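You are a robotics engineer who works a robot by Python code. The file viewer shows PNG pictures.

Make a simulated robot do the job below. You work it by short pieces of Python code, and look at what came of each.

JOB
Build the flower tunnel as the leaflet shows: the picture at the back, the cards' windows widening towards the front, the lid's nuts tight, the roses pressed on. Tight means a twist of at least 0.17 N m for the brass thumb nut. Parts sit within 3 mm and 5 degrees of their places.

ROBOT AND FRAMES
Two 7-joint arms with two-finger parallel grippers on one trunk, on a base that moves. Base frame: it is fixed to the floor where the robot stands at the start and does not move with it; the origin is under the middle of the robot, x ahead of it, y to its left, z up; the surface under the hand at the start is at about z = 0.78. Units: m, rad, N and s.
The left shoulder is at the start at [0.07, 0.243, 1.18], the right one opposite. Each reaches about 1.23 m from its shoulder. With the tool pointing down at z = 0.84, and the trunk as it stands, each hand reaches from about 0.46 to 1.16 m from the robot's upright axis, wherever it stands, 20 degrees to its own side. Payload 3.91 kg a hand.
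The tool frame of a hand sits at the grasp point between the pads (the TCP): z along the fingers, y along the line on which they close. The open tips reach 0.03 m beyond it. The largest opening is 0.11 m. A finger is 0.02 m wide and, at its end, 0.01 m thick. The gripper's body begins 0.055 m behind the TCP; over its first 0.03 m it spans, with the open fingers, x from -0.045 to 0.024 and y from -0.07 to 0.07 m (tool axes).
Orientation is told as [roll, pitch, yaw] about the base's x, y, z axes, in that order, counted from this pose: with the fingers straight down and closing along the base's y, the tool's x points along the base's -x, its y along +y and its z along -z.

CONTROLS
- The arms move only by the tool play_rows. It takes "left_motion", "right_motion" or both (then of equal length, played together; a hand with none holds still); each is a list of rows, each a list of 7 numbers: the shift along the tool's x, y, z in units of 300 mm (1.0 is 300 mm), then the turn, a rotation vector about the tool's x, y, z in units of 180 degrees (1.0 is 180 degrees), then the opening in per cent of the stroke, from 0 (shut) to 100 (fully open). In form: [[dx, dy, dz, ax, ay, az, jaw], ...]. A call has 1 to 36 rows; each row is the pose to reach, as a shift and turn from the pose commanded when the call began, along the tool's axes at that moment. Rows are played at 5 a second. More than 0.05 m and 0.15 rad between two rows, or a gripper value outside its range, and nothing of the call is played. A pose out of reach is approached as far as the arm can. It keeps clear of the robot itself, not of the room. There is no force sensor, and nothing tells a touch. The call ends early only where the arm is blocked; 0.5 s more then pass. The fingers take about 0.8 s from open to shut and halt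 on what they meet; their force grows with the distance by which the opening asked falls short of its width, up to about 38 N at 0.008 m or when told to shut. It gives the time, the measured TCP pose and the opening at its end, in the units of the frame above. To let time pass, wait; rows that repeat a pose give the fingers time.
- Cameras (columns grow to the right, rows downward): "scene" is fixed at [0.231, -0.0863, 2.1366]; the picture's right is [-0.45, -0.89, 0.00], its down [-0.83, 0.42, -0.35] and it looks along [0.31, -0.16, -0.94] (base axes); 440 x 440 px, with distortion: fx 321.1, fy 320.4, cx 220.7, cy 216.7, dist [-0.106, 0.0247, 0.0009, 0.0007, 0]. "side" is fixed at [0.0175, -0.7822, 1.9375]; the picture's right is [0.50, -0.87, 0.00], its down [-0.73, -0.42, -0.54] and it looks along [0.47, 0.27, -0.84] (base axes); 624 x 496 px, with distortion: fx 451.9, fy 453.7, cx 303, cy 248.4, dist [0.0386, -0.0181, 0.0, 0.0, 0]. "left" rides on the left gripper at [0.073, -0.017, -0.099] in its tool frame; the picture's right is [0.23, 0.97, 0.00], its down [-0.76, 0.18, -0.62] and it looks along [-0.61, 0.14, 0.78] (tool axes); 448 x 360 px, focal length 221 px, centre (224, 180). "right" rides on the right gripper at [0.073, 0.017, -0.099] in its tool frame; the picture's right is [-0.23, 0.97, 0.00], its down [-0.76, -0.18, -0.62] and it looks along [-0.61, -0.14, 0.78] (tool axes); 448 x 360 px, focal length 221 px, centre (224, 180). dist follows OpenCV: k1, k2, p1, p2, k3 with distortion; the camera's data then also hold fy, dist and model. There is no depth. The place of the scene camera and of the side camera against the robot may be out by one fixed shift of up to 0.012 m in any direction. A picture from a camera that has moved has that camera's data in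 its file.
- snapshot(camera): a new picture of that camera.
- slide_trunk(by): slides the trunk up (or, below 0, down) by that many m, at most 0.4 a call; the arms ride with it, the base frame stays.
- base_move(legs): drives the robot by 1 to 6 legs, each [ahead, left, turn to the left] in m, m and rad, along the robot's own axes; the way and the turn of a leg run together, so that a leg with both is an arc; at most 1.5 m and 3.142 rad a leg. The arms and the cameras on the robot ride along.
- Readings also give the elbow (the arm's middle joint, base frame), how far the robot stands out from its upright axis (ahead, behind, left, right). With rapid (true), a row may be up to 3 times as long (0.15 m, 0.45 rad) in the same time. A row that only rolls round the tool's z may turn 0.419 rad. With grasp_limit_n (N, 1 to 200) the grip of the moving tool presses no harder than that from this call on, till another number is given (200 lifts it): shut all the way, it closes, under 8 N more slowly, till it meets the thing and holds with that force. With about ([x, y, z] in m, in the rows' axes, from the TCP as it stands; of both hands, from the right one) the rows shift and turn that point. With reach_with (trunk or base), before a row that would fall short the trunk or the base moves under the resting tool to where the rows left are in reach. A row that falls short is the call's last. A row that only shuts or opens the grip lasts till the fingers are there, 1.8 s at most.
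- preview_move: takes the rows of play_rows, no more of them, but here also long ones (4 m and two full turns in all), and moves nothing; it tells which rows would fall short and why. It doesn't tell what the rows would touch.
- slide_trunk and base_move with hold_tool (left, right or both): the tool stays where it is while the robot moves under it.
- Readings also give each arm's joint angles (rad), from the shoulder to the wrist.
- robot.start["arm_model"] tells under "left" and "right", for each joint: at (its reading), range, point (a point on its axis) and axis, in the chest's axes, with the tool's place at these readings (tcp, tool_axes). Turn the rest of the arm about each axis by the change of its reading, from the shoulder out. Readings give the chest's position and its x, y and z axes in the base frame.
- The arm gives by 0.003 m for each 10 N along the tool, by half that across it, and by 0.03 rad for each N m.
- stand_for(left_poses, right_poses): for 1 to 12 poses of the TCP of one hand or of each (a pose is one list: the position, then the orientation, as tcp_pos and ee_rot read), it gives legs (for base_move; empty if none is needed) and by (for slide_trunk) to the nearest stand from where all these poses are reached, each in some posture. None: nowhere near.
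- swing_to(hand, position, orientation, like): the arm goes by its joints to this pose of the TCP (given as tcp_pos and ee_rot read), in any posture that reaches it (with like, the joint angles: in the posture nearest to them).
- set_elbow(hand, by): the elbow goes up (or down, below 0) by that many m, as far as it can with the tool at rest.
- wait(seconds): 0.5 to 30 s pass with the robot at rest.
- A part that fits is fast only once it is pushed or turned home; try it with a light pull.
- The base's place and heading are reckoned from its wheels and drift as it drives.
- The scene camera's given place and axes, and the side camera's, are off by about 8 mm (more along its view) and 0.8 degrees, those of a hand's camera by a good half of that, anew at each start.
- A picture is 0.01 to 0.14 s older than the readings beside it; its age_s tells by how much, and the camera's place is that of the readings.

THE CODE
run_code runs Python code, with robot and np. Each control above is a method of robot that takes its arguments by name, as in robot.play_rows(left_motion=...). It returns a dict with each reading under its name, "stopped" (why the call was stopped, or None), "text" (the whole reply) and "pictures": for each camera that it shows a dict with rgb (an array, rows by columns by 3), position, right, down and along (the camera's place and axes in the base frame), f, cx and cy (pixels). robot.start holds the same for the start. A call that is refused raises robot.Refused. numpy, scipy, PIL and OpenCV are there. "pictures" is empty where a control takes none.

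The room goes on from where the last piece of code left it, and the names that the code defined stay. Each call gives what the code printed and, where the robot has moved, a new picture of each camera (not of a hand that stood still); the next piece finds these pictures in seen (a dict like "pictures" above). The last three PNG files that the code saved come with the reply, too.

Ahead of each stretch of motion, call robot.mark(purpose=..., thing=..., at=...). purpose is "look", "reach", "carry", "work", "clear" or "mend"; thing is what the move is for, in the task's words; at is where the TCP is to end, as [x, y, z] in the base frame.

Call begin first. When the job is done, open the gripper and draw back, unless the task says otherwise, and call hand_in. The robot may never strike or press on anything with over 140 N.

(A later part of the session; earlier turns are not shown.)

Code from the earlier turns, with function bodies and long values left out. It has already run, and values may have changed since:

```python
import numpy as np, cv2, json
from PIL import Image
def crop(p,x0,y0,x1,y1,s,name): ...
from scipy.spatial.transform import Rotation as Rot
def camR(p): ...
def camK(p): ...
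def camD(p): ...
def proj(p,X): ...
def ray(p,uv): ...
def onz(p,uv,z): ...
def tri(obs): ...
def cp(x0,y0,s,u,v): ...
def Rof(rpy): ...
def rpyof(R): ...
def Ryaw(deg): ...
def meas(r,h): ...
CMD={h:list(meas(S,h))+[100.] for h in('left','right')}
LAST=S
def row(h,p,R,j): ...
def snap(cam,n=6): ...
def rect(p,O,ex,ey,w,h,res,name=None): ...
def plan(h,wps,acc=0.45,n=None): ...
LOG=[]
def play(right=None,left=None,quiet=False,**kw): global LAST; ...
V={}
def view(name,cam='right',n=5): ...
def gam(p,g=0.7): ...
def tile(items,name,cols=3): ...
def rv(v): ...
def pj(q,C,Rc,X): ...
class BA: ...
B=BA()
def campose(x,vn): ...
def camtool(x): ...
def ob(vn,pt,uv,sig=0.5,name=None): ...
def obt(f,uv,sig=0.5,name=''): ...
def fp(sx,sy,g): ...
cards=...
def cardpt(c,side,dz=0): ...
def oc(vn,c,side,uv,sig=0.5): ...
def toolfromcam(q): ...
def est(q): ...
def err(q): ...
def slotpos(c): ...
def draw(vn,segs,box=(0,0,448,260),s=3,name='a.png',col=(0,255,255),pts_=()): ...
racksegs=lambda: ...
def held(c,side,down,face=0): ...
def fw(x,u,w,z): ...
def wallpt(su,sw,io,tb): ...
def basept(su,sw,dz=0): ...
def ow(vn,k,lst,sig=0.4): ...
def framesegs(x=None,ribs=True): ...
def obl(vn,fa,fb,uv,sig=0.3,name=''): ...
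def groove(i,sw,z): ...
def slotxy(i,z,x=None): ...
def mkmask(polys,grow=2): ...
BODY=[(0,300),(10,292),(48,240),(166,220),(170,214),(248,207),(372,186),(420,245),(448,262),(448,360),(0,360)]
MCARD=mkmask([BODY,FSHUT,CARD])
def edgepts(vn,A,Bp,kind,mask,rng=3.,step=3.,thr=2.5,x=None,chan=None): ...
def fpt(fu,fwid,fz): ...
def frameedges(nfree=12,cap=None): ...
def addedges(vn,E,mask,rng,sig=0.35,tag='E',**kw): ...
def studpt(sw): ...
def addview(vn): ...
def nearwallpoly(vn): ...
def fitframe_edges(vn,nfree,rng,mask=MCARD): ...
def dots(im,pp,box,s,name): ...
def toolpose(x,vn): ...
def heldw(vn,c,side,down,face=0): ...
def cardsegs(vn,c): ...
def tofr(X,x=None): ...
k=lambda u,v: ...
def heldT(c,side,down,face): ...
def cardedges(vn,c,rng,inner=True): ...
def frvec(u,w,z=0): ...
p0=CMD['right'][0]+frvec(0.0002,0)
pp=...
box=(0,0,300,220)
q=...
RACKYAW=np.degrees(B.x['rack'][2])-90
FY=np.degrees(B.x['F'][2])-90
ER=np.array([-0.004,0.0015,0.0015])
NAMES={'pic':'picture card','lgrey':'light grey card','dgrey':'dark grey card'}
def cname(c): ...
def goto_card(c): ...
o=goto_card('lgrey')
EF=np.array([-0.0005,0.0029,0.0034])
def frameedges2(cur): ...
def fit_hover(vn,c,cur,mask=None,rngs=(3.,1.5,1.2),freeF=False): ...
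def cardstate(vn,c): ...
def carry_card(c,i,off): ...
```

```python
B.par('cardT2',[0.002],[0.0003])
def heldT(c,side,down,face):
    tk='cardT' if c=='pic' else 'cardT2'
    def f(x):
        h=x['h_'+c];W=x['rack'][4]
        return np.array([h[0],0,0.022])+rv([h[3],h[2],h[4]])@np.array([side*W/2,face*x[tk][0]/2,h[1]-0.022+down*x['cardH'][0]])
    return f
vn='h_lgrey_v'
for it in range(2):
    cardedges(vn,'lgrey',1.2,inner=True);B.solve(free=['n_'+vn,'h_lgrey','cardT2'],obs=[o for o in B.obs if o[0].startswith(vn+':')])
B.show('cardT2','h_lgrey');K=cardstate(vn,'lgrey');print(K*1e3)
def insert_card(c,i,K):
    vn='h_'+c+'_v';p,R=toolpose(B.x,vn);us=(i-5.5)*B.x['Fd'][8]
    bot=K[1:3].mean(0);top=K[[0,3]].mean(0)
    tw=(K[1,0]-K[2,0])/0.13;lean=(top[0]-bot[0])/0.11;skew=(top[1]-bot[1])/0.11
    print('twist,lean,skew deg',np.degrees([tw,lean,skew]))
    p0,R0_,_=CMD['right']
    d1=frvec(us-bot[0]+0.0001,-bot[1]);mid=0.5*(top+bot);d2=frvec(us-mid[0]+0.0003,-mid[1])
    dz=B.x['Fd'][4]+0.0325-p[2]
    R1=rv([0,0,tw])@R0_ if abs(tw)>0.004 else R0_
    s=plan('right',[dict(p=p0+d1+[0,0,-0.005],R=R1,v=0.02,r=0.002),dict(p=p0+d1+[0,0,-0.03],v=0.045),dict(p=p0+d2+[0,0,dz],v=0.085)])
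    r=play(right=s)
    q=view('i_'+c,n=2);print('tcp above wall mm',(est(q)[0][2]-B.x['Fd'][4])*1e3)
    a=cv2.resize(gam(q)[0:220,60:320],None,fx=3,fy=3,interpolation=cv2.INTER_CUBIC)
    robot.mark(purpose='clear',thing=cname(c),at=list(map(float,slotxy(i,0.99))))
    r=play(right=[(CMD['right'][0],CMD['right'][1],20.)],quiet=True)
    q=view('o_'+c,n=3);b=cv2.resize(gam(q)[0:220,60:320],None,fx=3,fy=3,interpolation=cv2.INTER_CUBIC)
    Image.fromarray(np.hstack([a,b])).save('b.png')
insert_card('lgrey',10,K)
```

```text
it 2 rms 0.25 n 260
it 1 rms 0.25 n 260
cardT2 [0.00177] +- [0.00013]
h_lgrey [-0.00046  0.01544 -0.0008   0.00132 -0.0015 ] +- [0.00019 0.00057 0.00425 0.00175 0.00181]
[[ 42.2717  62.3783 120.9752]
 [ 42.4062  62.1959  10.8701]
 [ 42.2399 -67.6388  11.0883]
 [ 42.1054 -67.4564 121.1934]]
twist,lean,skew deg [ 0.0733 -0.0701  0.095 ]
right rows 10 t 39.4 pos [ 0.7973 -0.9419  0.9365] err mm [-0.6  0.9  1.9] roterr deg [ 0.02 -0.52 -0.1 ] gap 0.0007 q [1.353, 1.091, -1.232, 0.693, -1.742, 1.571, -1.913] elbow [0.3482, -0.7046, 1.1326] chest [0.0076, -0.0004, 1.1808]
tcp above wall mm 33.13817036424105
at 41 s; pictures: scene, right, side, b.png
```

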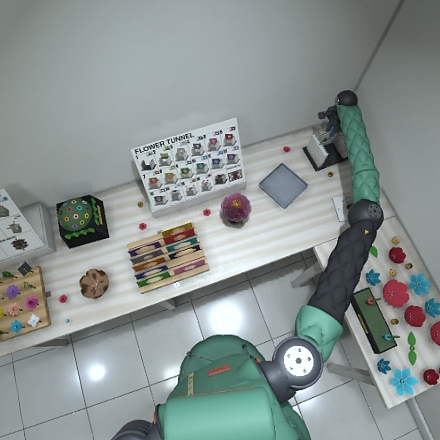

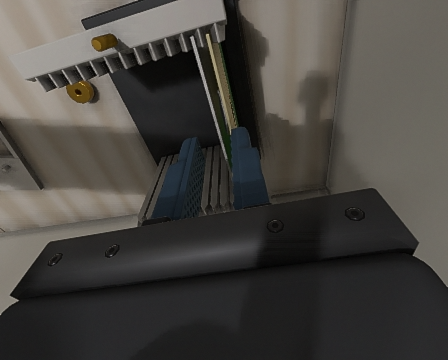

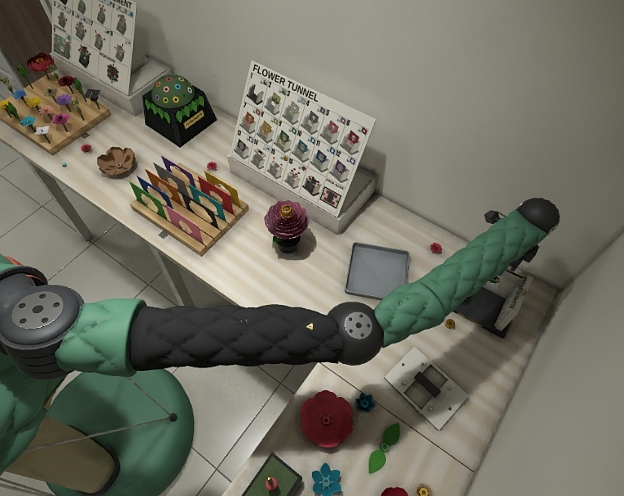

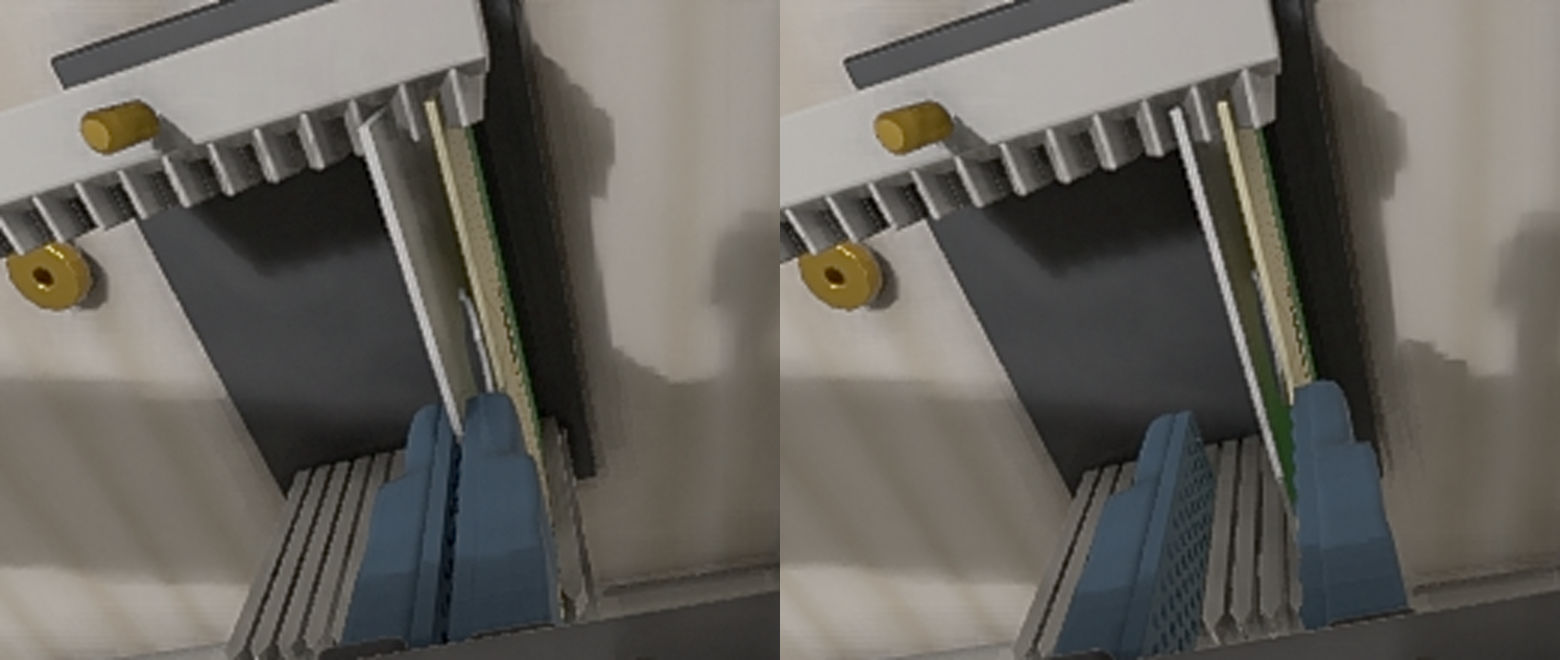

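```python
order=['pic','lgrey','dgrey','pink','red','orange','yellow','green','teal','blue','purple','black']
def rectv(vn,O,ex,ey,w,h,res):
    u=np.arange(0,w,res);v=np.arange(0,h,res);U,W_=np.meshgrid(u,v)
    X=np.array(O)+U[...,None]*np.array(ex)+W_[...,None]*np.array(ey)
    uv=pj(V[vn],*campose(B.x,vn),X.reshape(-1,3)).reshape(len(v),len(u),2).astype(np.float32)
    return cv2.remap(gam(V[vn]),uv[...,0],uv[...,1],cv2.INTER_CUBIC)
ims=[]
for c in order:
    a,b=cardpt(c,1)(B.x),cardpt(c,-1)(B.x);ims.append(rectv('side0',a,(b-a)/np.linalg.norm(b-a),[0,0,-1],0.13,0.11,0.0005))
Image.fromarray(np.vstack([np.hstack(ims[i:i+4]) for i in(0,4,8)])).save('c.png')
ER=np.array([-0.0032,0.0015,0.0015])
o=goto_card('dgrey')
```

```text
right rows 28 t 47.3 pos [0.6495 0.0336 0.9123] err mm [-3.2 -0.5  0.6] roterr deg [-0.06 -0.05 -0.2 ] gap 0.0218 q [1.304, 0.48, -1.41, 1.972, -1.784, 1.691, 0.01] elbow [0.5536, -0.4602, 1.0532] chest [0.0083, 0.004, 1.1794]
dgrey target [0.6495 0.0356 0.9132] off mm [ 0.18   -1.9621 -0.4875] rot [ 0.1521 -0.1113 -0.1153]
at 47 s; pictures: scene, right, side, c.png, a.png
```

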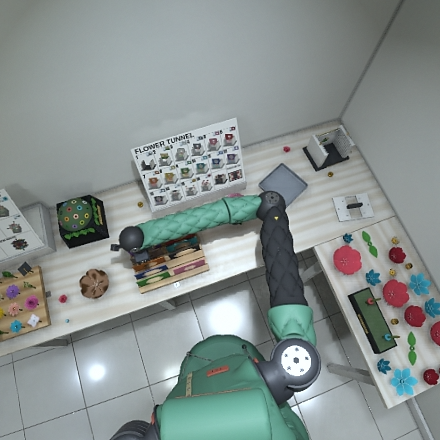

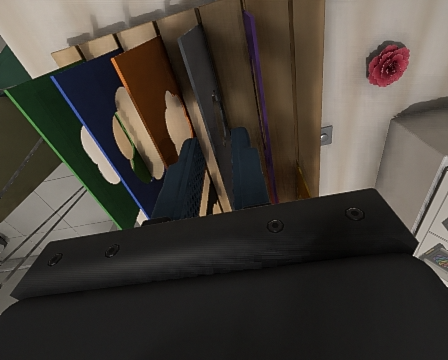

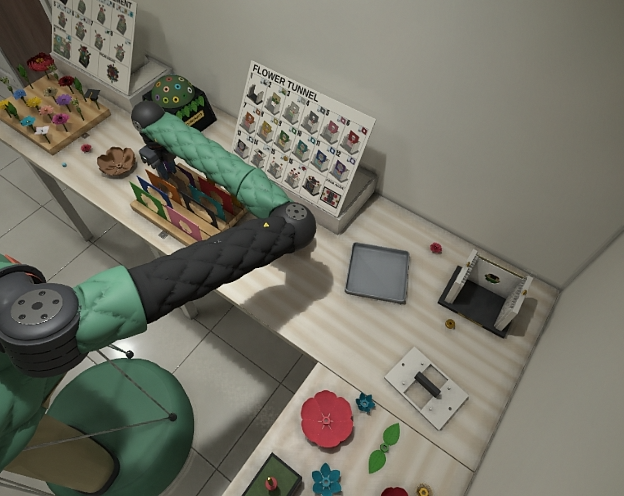

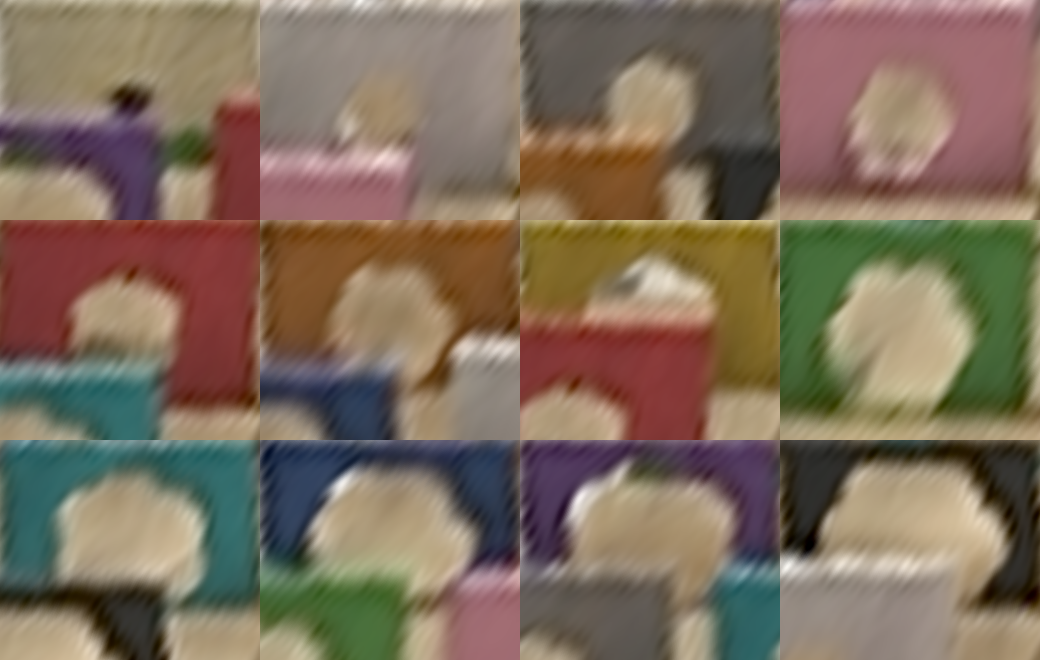

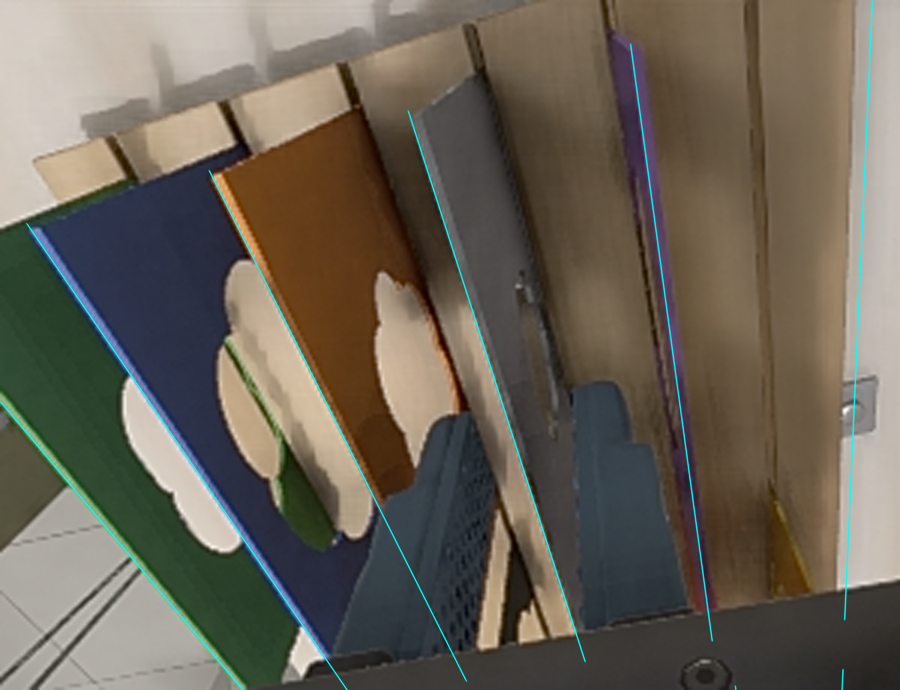

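```python
def errof(vn): return toolpose(B.x,vn)[0]-V[vn]['cmd'][0]
print(errof('h_lgrey_v')*1e3)
EF=errof('h_lgrey_v')
def carry_card(c,i,off):
    robot.mark(purpose='carry',thing=cname(c),at=list(map(float,slotxy(i,B.x['Fd'][4]+0.0325))))
    p0,R0_,_=CMD['right'];p0=p0.copy();pre=[];ax=Ryaw(RACKYAW);across=off@ax[:,1];along=off@ax[:,0]
    if abs(across)>0.0016: p0-=ax[:,1]*across*0.85;pre=[(p0,R0_,20.)]
    pre+=[(p0,R0_,0.)];keep=CMD['right'];CMD['right']=[p0,R0_,0.]
    t=slotxy(i,B.x['Fd'][4]+0.012+0.127)-EF+frvec(0,0.7*along)
    d=t-p0;f=(-0.25-p0[1])/d[1];m1=p0+d*f;m1[2]=1.112;m2=p0+d*((-0.52-p0[1])/d[1]);m2[2]=1.112
    s=plan('right',[dict(p=p0+[0,0,0.02],v=0.08),dict(p=p0+[0,0,0.165],r=0.04,v=0.22),dict(p=m1,r=0.04),dict(p=m2,r=0.1,yaw=(FY+RACKYAW)/2),dict(p=t+[0,0,0.038],yaw=FY,r=0.03),dict(p=t,v=0.1)])
    CMD['right']=keep
    r=play(right=pre+s)
    vn='h_'+c+'_v';view(vn,n=6);B.par('h_'+c,[-along*0.7,0.016,-0.002,0.001,-0.001],[0.003,0.002,0.008,0.004,0.002])
    pp=fit_hover(vn,c,i);K=cardstate(vn,c)
    print('held',B.x['h_'+c]*1e3,'slot u',(i-5.5)*B.x['Fd'][8]*1e3,'err',errof(vn)*1e3);print(K*1e3)
    box=(40,0,360,200);dots(draw(vn,framesegs()+cardsegs(vn,c)[:2],box=box,s=4,name=None),pp,box,4,'a.png')
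    return K
K=carry_card('dgrey',9,o)
```

```text
[0.9193 1.2228 0.9254]
right rows 30 t 55.0 pos [ 0.786  -0.9427  1.0448] err mm [-2.6  1.3  3.7] roterr deg [0.19 0.22 0.13] gap 0.0007 q [1.567, 1.121, -1.382, 0.726, -1.709, 1.691, -1.904] elbow [0.3389, -0.7143, 1.1837] chest [0.0062, -0.0014, 1.176]
h_dgrey_v pts 206 rms 0.35 n [-0.3717 -0.596  -0.0788  0.4119 -0.1109  0.2493] sd [1.0715 1.3498 0.9575 0.3465 0.2797 0.3012]
held [ 0.4283 15.5018  5.0497  2.0466 -1.2373] slot u 31.580207314914116 err [-1.5349  2.2186  2.6133]
[[ 28.7909  64.8244 125.7248]
 [ 28.2892  65.7322  15.6194]
 [ 28.7739 -64.0974  14.5449]
 [ 29.2756 -65.0051 124.6503]]
at 55 s; pictures: scene, right, side, a.png
```

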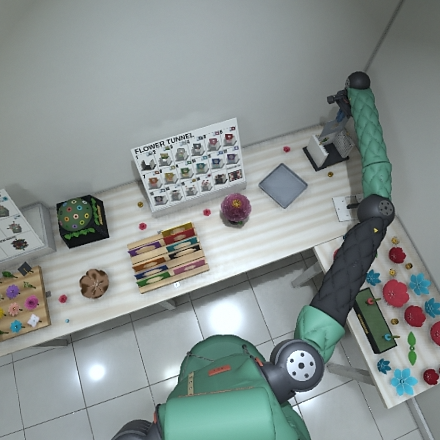

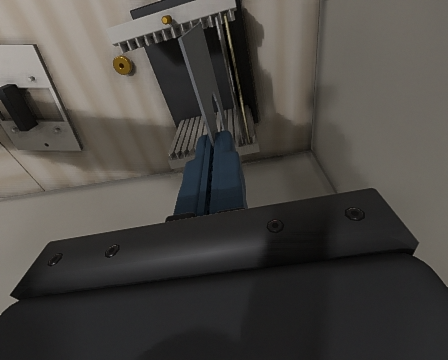

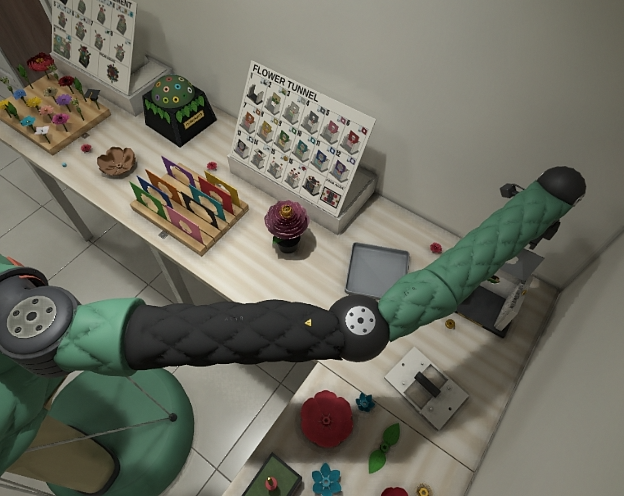

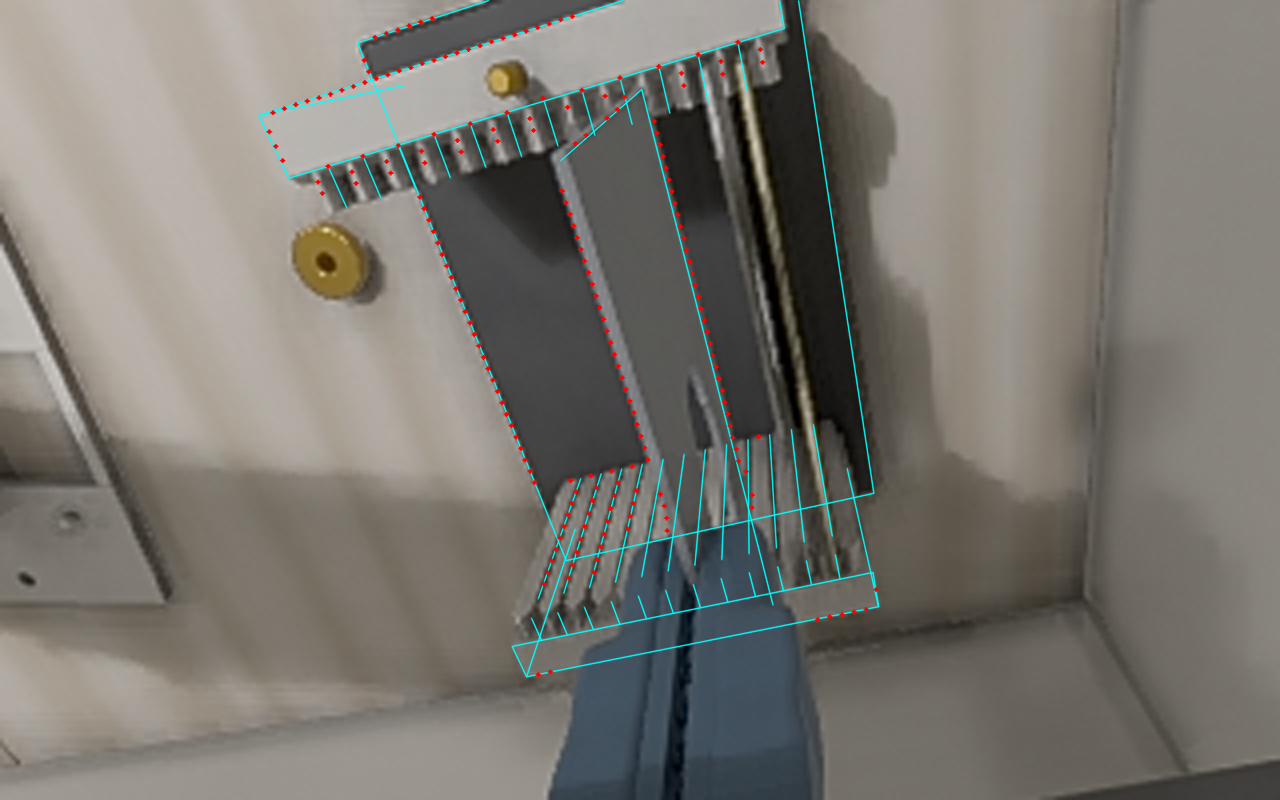

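```python
K[:,1]+=0.0005
insert_card('dgrey',9,K)
```

```text
twist,lean,skew deg [-0.2136  0.2613 -0.4728]
right rows 10 t 57.4 pos [ 0.7885 -0.9431  0.9349] err mm [-3.1  2.   1.9] roterr deg [ 0.05 -0.06  0.13] gap 0.0007 q [1.414, 1.117, -1.374, 0.719, -1.655, 1.548, -1.904] elbow [0.3347, -0.7152, 1.1402] chest [0.0064, -0.0015, 1.176]
tcp above wall mm 32.63840024851561
at 58 s; pictures: scene, right, side, b.png
```

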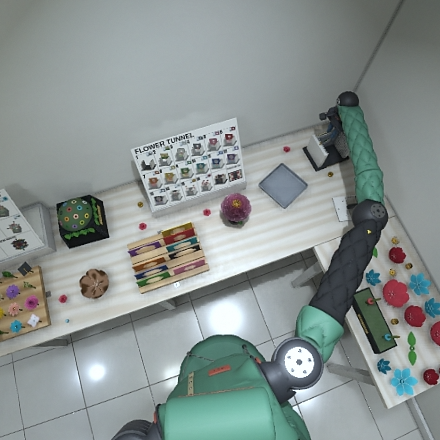

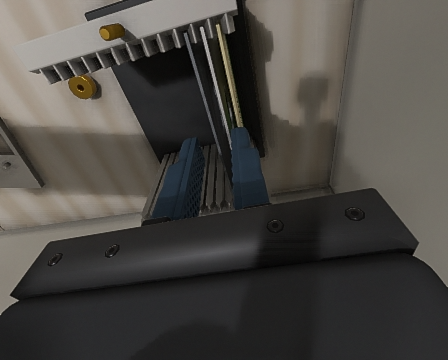

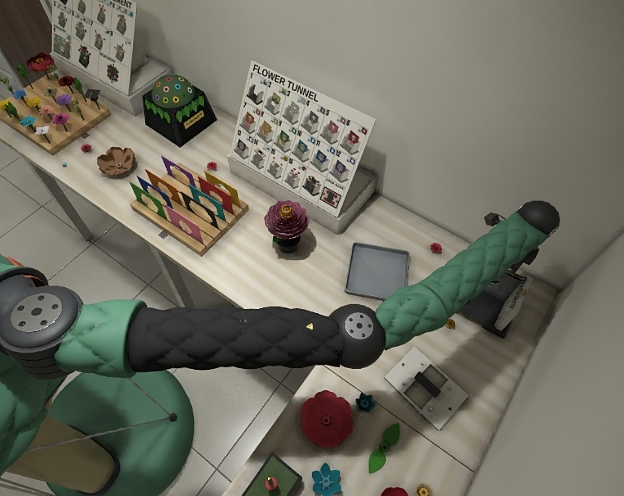

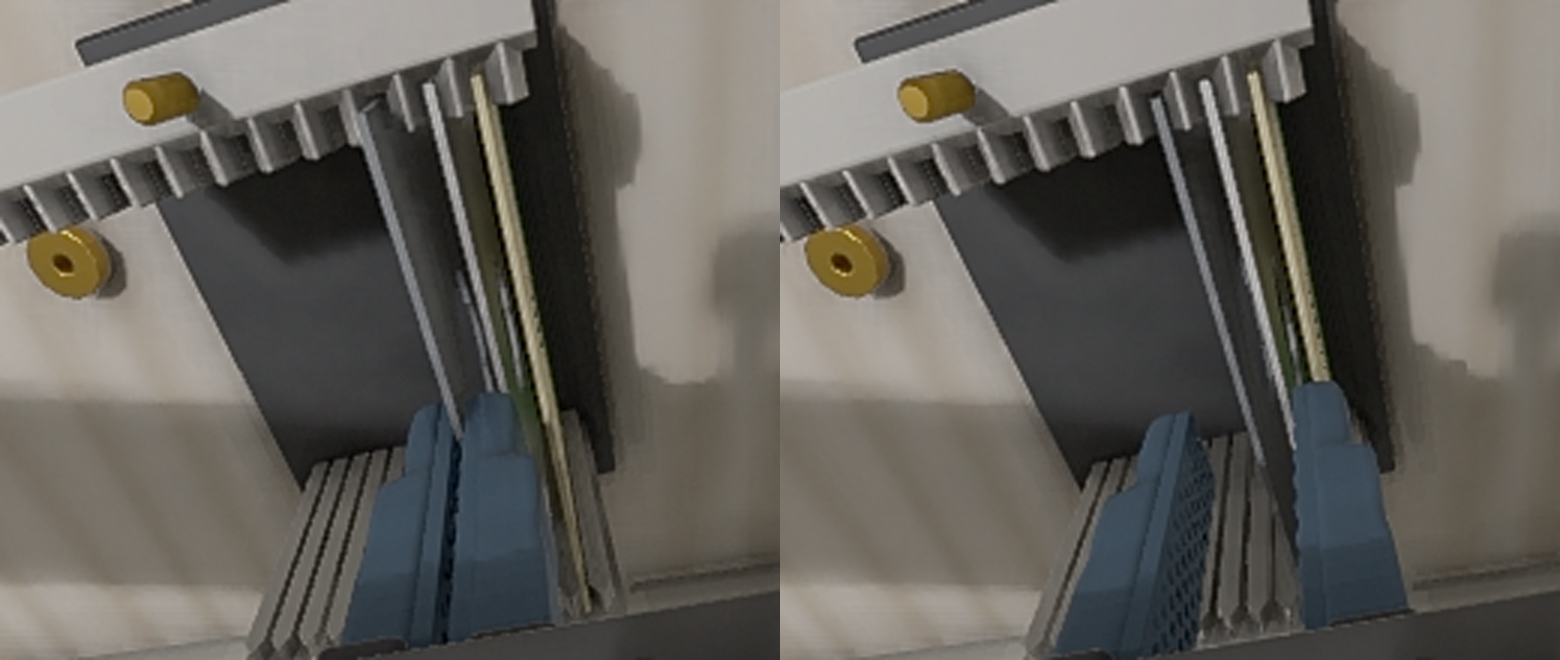

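```python
EFc={1:np.array([-0.0012,0.0024,0.0029]),-1:np.array([0.0008,0.0013,0.001])}
ERc={1:np.array([-0.0032,0.0002,0.001]),-1:np.array([-0.002,0.0013,0.0015])}
def fetch(c):
    global ER,EF
    col=cards[c][1];i=11-order.index(c);ER=ERc[col];EF=EFc[col]
    o=goto_card(c);Image.open('a.png').save('c.png')
    assert np.abs(o).max()<0.0045 and not LAST['stopped'],'check the grasp'
    ERc[col]=ERc[col]+0.5*o
    K=carry_card(c,i,o);EFc[col]=0.5*EFc[col]+0.5*errof('h_'+c+'_v')
    return K
K=fetch('pink')
```

```text
right rows 25 t 64.2 pos [ 0.5325 -0.1018  0.9133] err mm [-3.2  0.6  1.6] roterr deg [-0.15  0.19  0.2 ] gap 0.0214 q [1.34, 0.789, -1.489, 2.325, -1.749, 1.621, 0.07] elbow [0.4651, -0.6018, 1.0877] chest [0.0079, 0.0038, 1.1768]
pink target [ 0.5337 -0.1011  0.9132] off mm [-0.7834 -0.2346  0.0948] rot [-0.1477 -0.1573  0.1841]
right rows 28 t 71.3 pos [ 0.7773 -0.9409  1.0428] err mm [-2.5  1.4  1.7] roterr deg [ 0.21 -0.25  0.19] gap 0.0003 q [1.52, 1.15, -1.307, 0.782, -1.737, 1.7, -1.881] elbow [0.3247, -0.7206, 1.1763] chest [0.007, -0.0024, 1.1787]
h_pink_v pts 190 rms 0.29 n [-0.551  -0.6566  0.0435  0.5774 -0.6791  0.7397] sd [1.0958 1.3702 0.9889 0.3519 0.288  0.2936]
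held [-0.41   15.6257  3.6601  1.7598 -1.1464] slot u 22.55729093922437 err [-2.1785  2.2243  2.2287]
[[ 19.4895  64.9885 124.9779]
 [ 19.8379  65.6188  14.8679]
 [ 20.0738 -64.2125  14.1168]
 [ 19.7254 -64.8427 124.2268]]
at 71 s; pictures: scene, right, side, c.png, a.png
```

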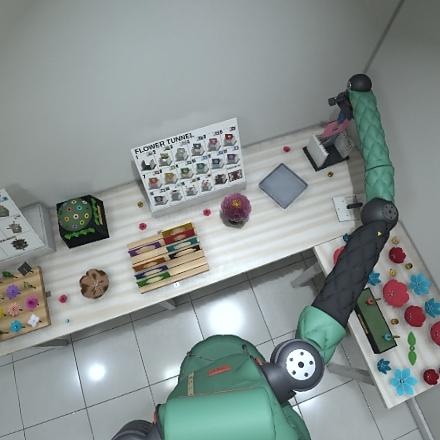

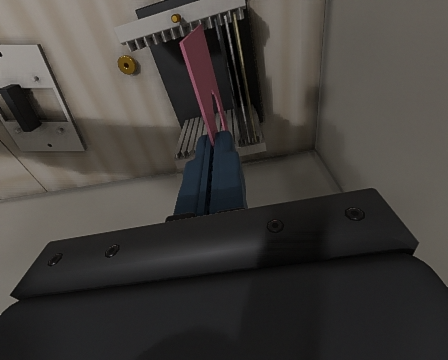

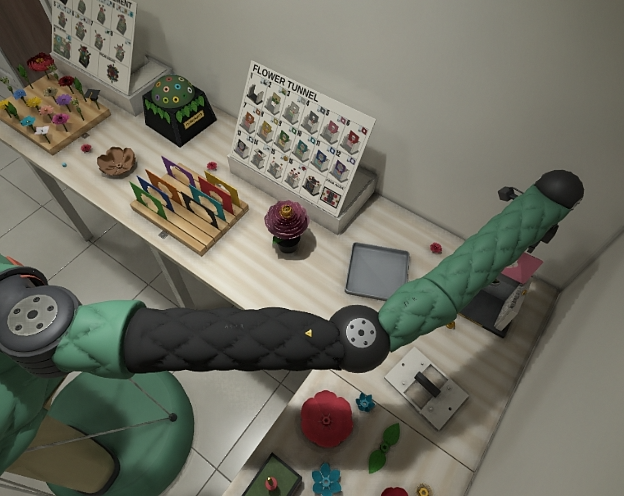

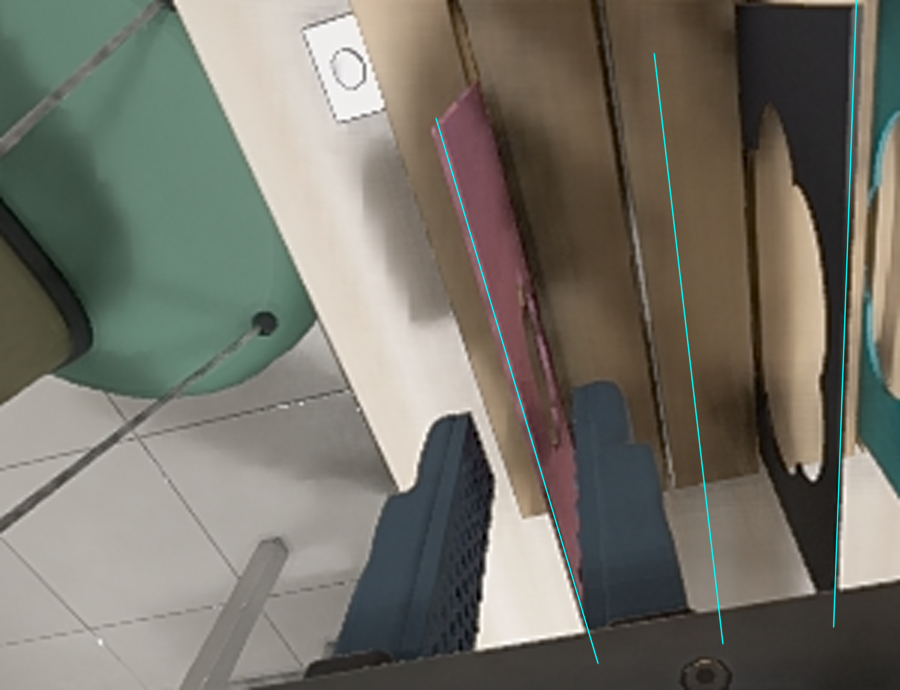

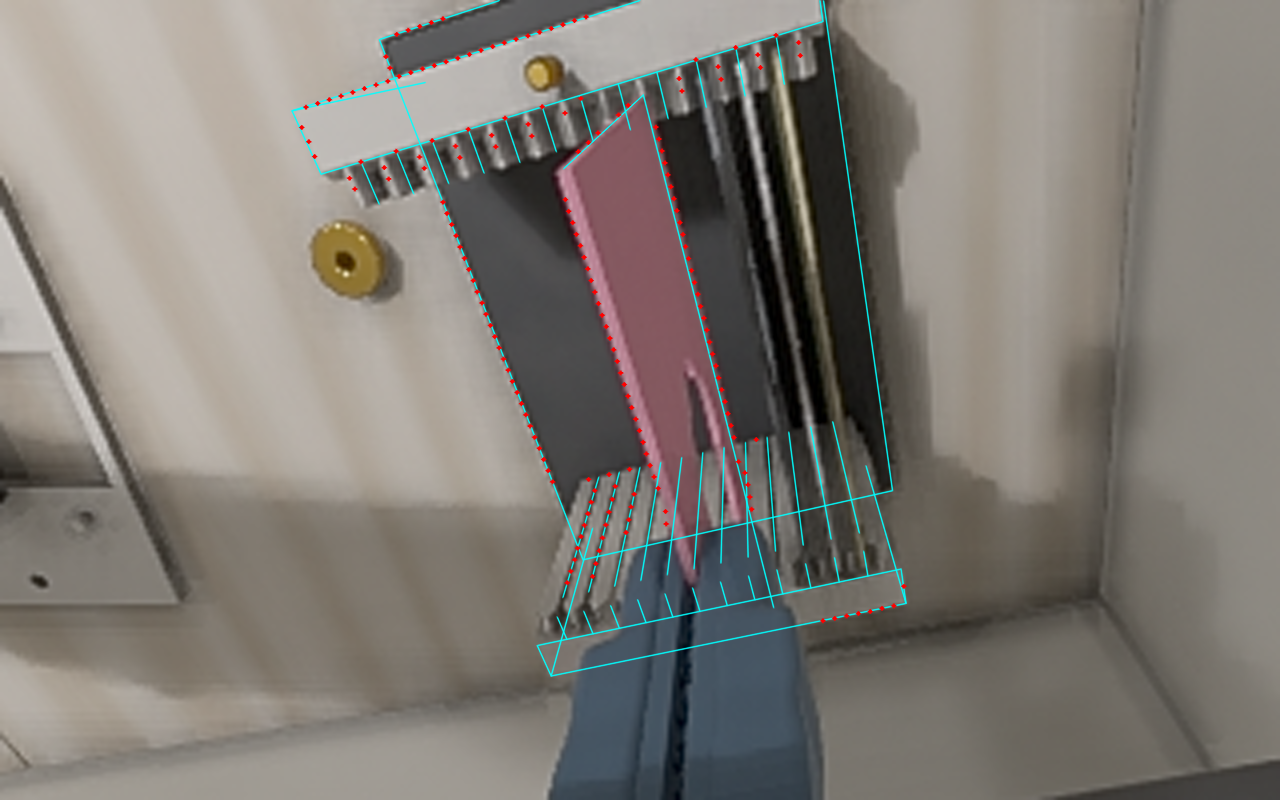

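```python
insert_card('pink',8,K)
```

```text
twist,lean,skew deg [-0.104  -0.1815 -0.3283]
right rows 10 t 73.8 pos [ 0.7806 -0.9406  0.9358] err mm [-2.2  2.3  2.5] roterr deg [ 0.17 -0.07 -0.04] gap 0.0003 q [1.37, 1.14, -1.306, 0.766, -1.682, 1.562, -1.883] elbow [0.3243, -0.7182, 1.1378] chest [0.007, -0.0024, 1.1787]
tcp above wall mm 32.9073059373316
at 75 s; pictures: scene, right, side, b.png
```

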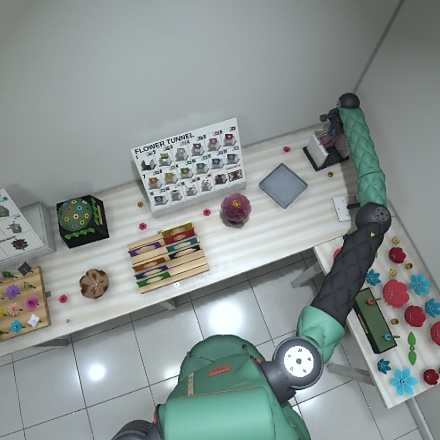

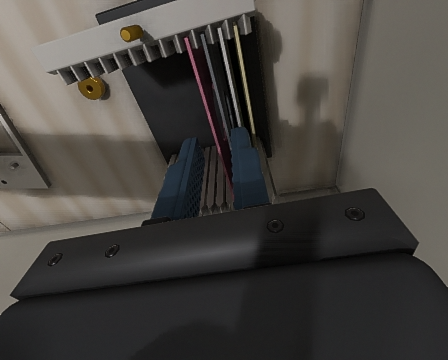

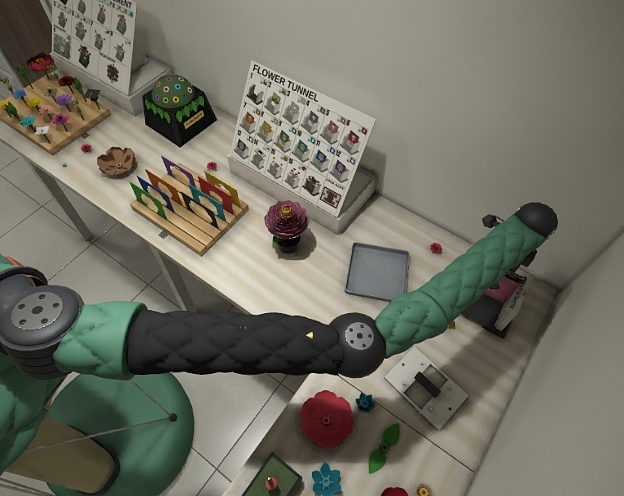

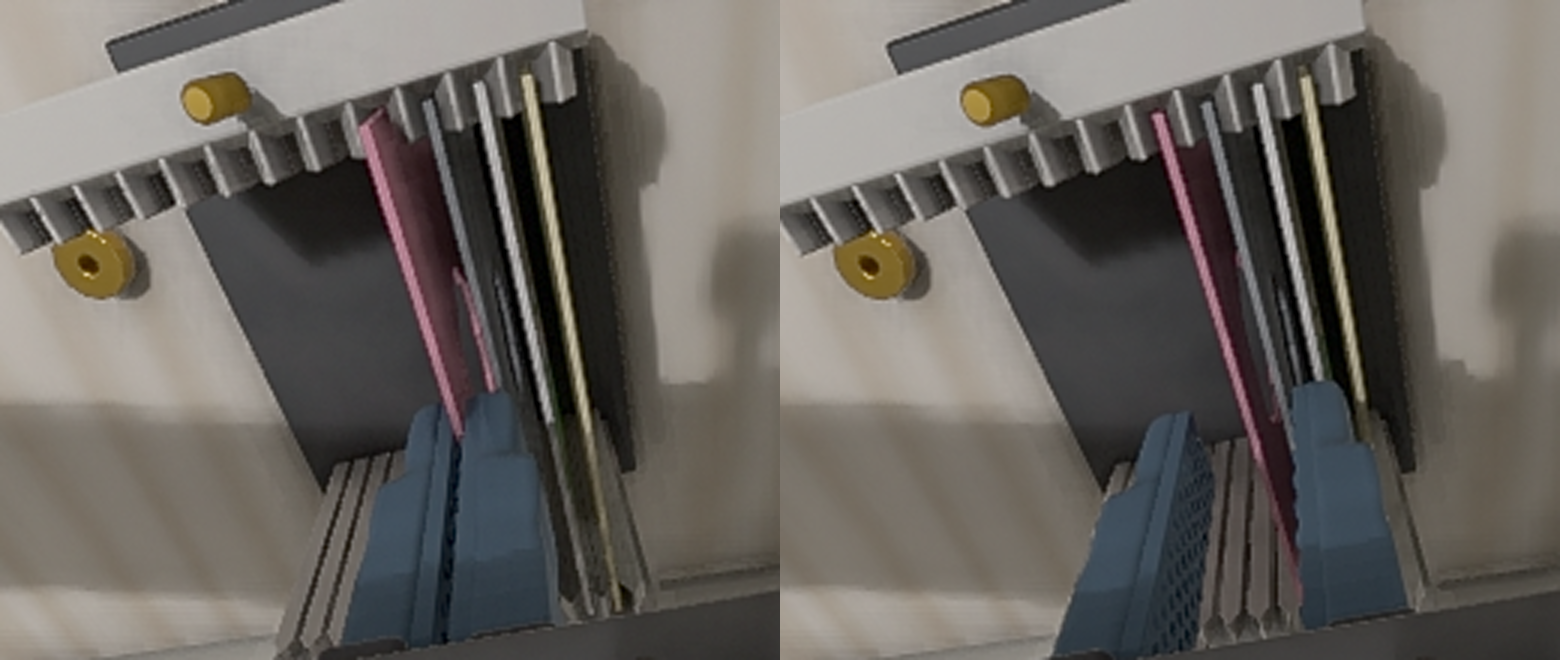

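```python
EFc[-1]=np.array([-0.0012,0.002,0.002]);K=fetch('red')
```

```text
right rows 24 t 80.5 pos [ 0.6657 -0.1161  0.9114] err mm [-2.8  2.4 -0.3] roterr deg [-0.14  0.25  0.32] gap 0.0217 q [1.316, 0.752, -1.412, 2.046, -1.747, 1.639, -0.182] elbow [0.4785, -0.5813, 1.0786] chest [0.0082, 0.0028, 1.1775]
red target [ 0.6661 -0.1173  0.9132] off mm [ 0.2081  1.2895 -1.067 ] rot [-0.1756 -0.217   0.2907]
right rows 27 t 87.3 pos [ 0.7713 -0.9423  1.044 ] err mm [-1.6 -1.1  3.9] roterr deg [-0.01 -0.17 -0.1 ] gap 0.0007 q [1.518, 1.166, -1.316, 0.803, -1.73, 1.698, -1.869] elbow [0.3145, -0.7259, 1.1768] chest [0.007, -0.0009, 1.181]
h_red_v pts 182 rms 0.27 n [-0.5152  0.5949 -0.3684 -0.998  -0.798  -0.3623] sd [1.1707 1.3795 0.9487 0.3513 0.2989 0.2926]
held [-1.0765 14.4168 -6.5257  1.2614 -1.3454] slot u 13.53437456353462 err [-0.91    0.2594  3.6693]
[[ 14.1659  63.0844 125.7979]
 [ 14.2259  62.2968  15.6865]
 [ 13.8604 -67.5466  16.596 ]
 [ 13.8004 -66.7589 126.7074]]
at 87 s; pictures: scene, right, side, c.png, a.png
```

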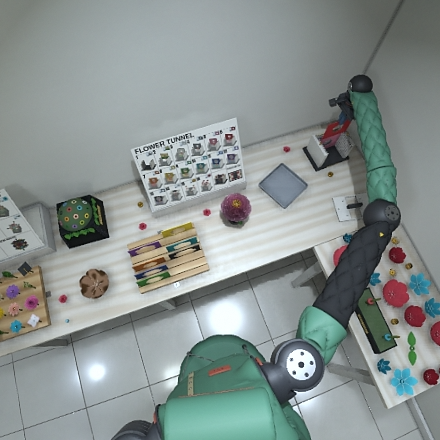

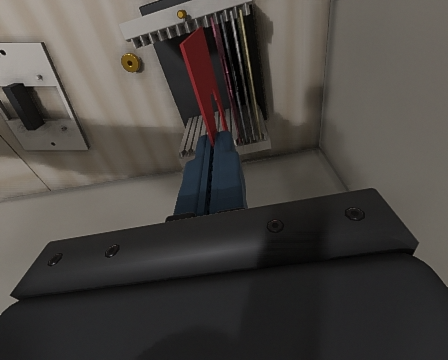

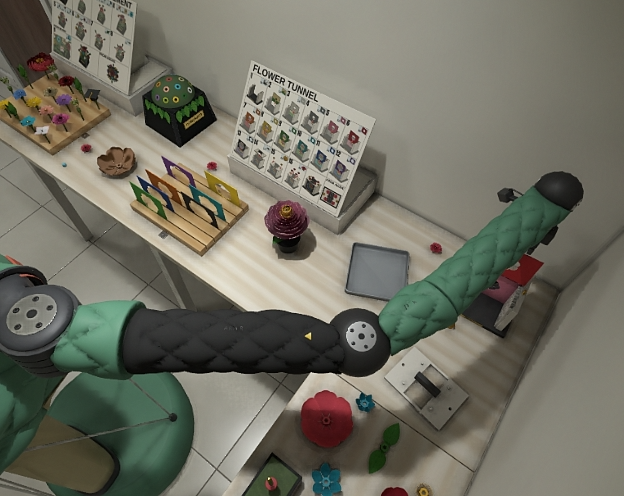

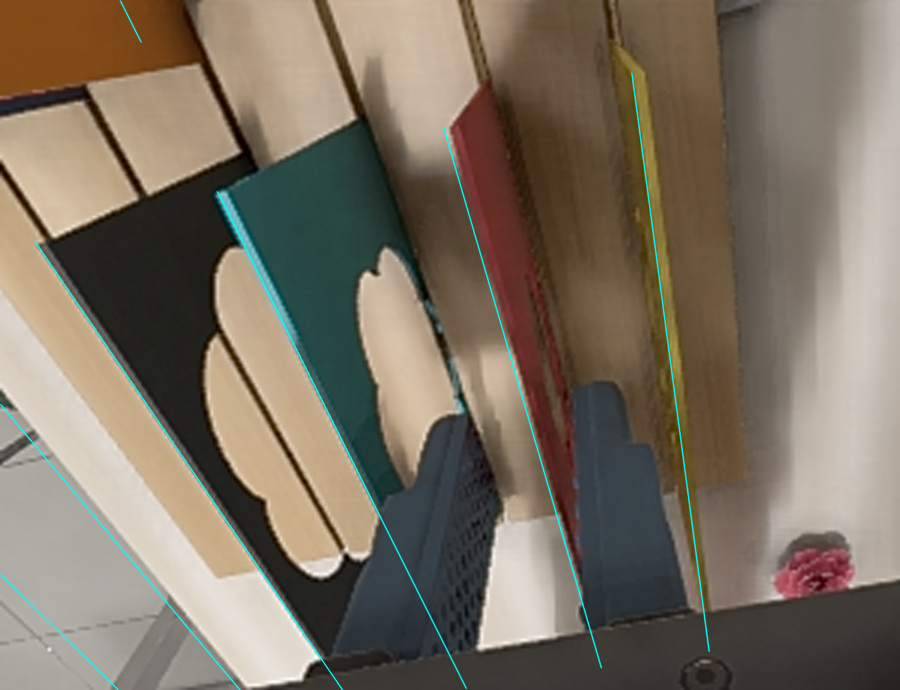

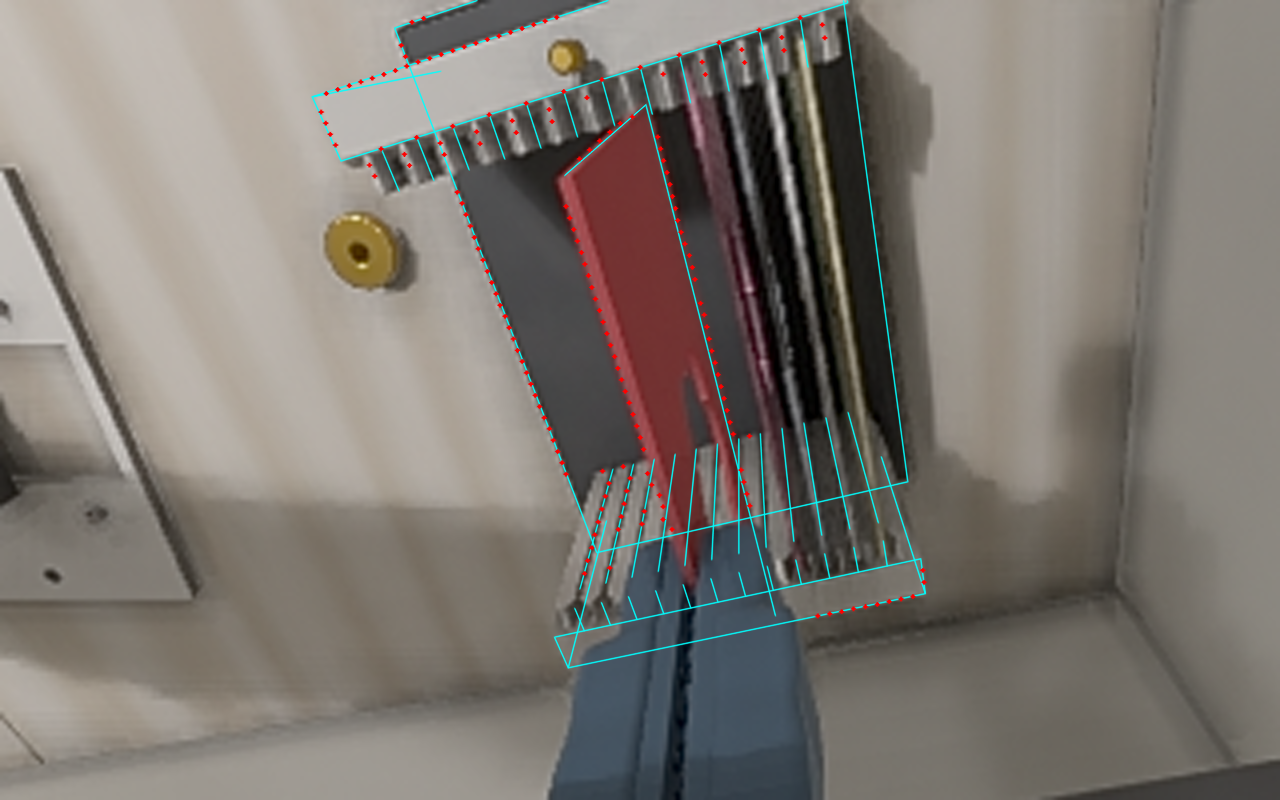

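```python
insert_card('red',7,K)
```

```text
twist,lean,skew deg [ 0.1611 -0.0313  0.4102]
right rows 10 t 89.7 pos [ 0.77   -0.9385  0.934 ] err mm [-2.8  0.4  2.1] roterr deg [-0.13 -0.16 -0.1 ] gap 0.0007 q [1.36, 1.171, -1.314, 0.82, -1.672, 1.552, -1.854] elbow [0.3103, -0.7258, 1.1418] chest [0.0069, -0.0013, 1.181]
tcp above wall mm 31.719308212410425
at 91 s; pictures: scene, right, side, b.png
```

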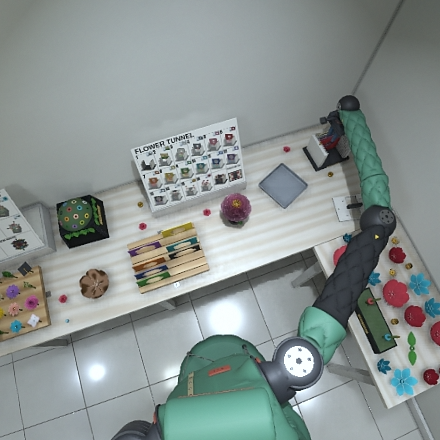

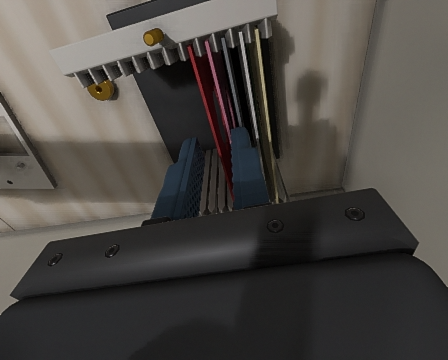

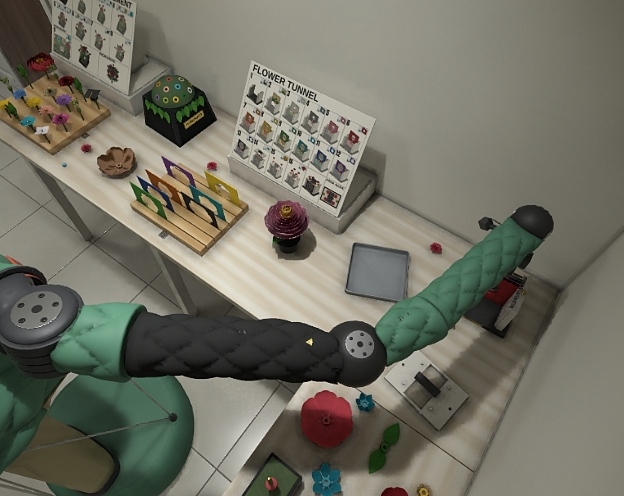

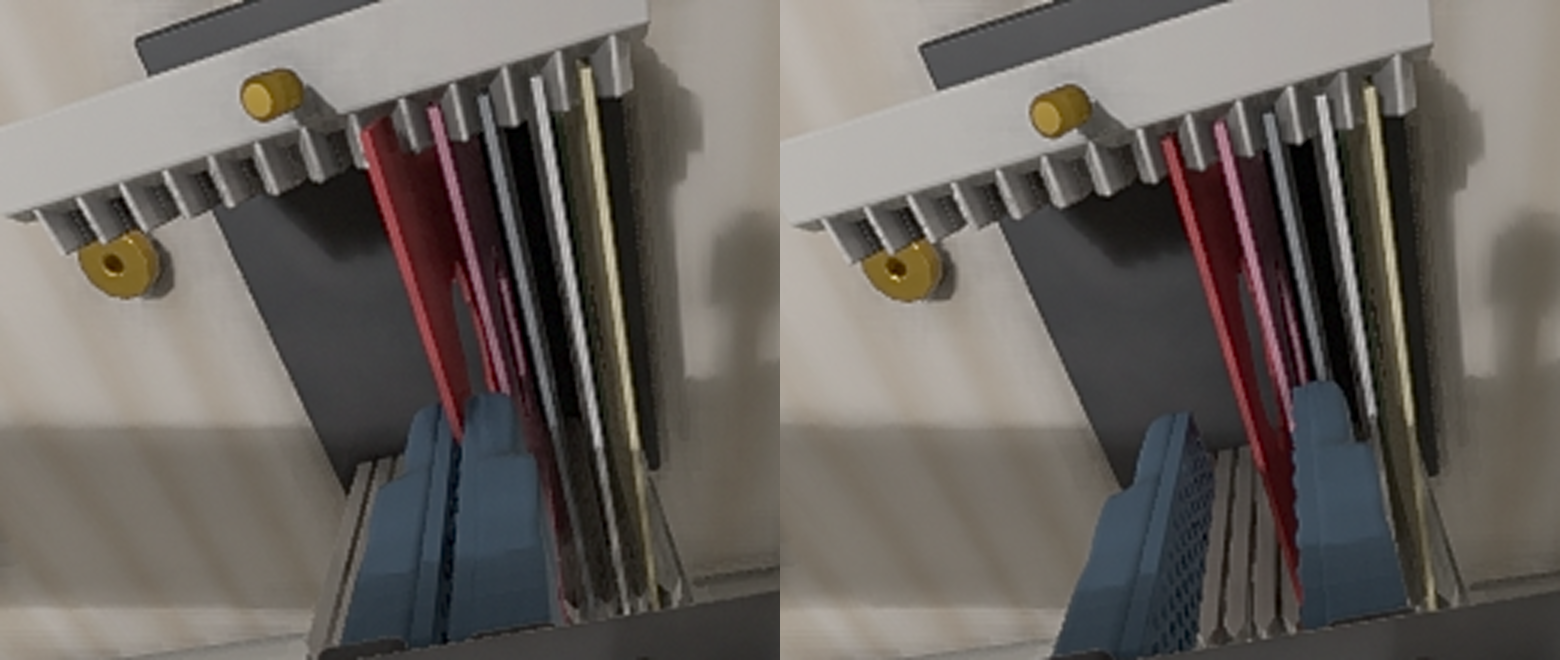

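```python
for l in LOG[-2:]: print(l[3],np.degrees(rpyof(l[4])),l[6],l[7])
for vn in('i_red','o_red'): print(vn,toolfromcam(V[vn])[0],V[vn]['age_s'])
view('scene3','scene',6)
a=cv2.resize(gam(V['scene1'])[125:180,295:355],None,fx=10,fy=10,interpolation=cv2.INTER_CUBIC);b=cv2.resize(gam(V['scene3'])[125:180,295:355],None,fx=10,fy=10,interpolation=cv2.INTER_CUBIC)
Image.fromarray(np.hstack([a,b])).save('a.png')
FOPEN=[(148,222),(160,165),(178,160),(181,138),(197,136),(206,160),(200,215),(232,212),(230,128),(249,125),(252,146),(260,147),(272,204),(272,215),(148,230)]
MOPEN=mkmask([BODY,FOPEN])
for vn,m in(('i_red',MCARD),('o_red',MOPEN)):
    fit_hover(vn,None,7,m,rngs=(4.,3.,1.5,1.2));p,R=toolpose(B.x,vn);print(tofr(p)*1e3,np.degrees(rpyof(R)),pj(V[vn],*campose(B.x,vn),B.x['nutR']))
```

```text
[ 0.77   -0.9385  0.934 ] [  0.1719  -0.1146 -94.3089] [1.36, 1.171, -1.314, 0.82, -1.672, 1.552, -1.854] [0.0069, -0.0013, 1.181]
[ 0.7727 -0.9358  0.9342] [ -0.0573  -0.0573 -93.9078] [1.358, 1.171, -1.316, 0.826, -1.672, 1.552, -1.859] [0.0069, -0.0007, 1.181]
i_red [ 0.7719 -0.937   0.9353] 0.048
o_red [ 0.7715 -0.9355  0.9342] 0.048
i_red pts 149 rms 0.34 n [ 0.6641 -0.6428 -1.5289 -0.3171 -0.539  -0.4467] sd [0.9518 1.2634 0.814  0.1749 0.1307 0.1437]
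[13.286   2.6576 31.7379] [  0.0764  -0.138  -94.4736] [[96.9432 87.3253]]
o_red pts 204 rms 0.4 n [-0.2882 -1.9162  0.7624  0.2855  0.5611  0.6153] sd [0.9482 1.1838 0.6766 0.1641 0.1303 0.1295]
[13.6044  5.1108 31.6924] [  0.036   -0.1227 -93.9491] [[97.7793 88.5547]]
at 91 s; pictures: a.png
```

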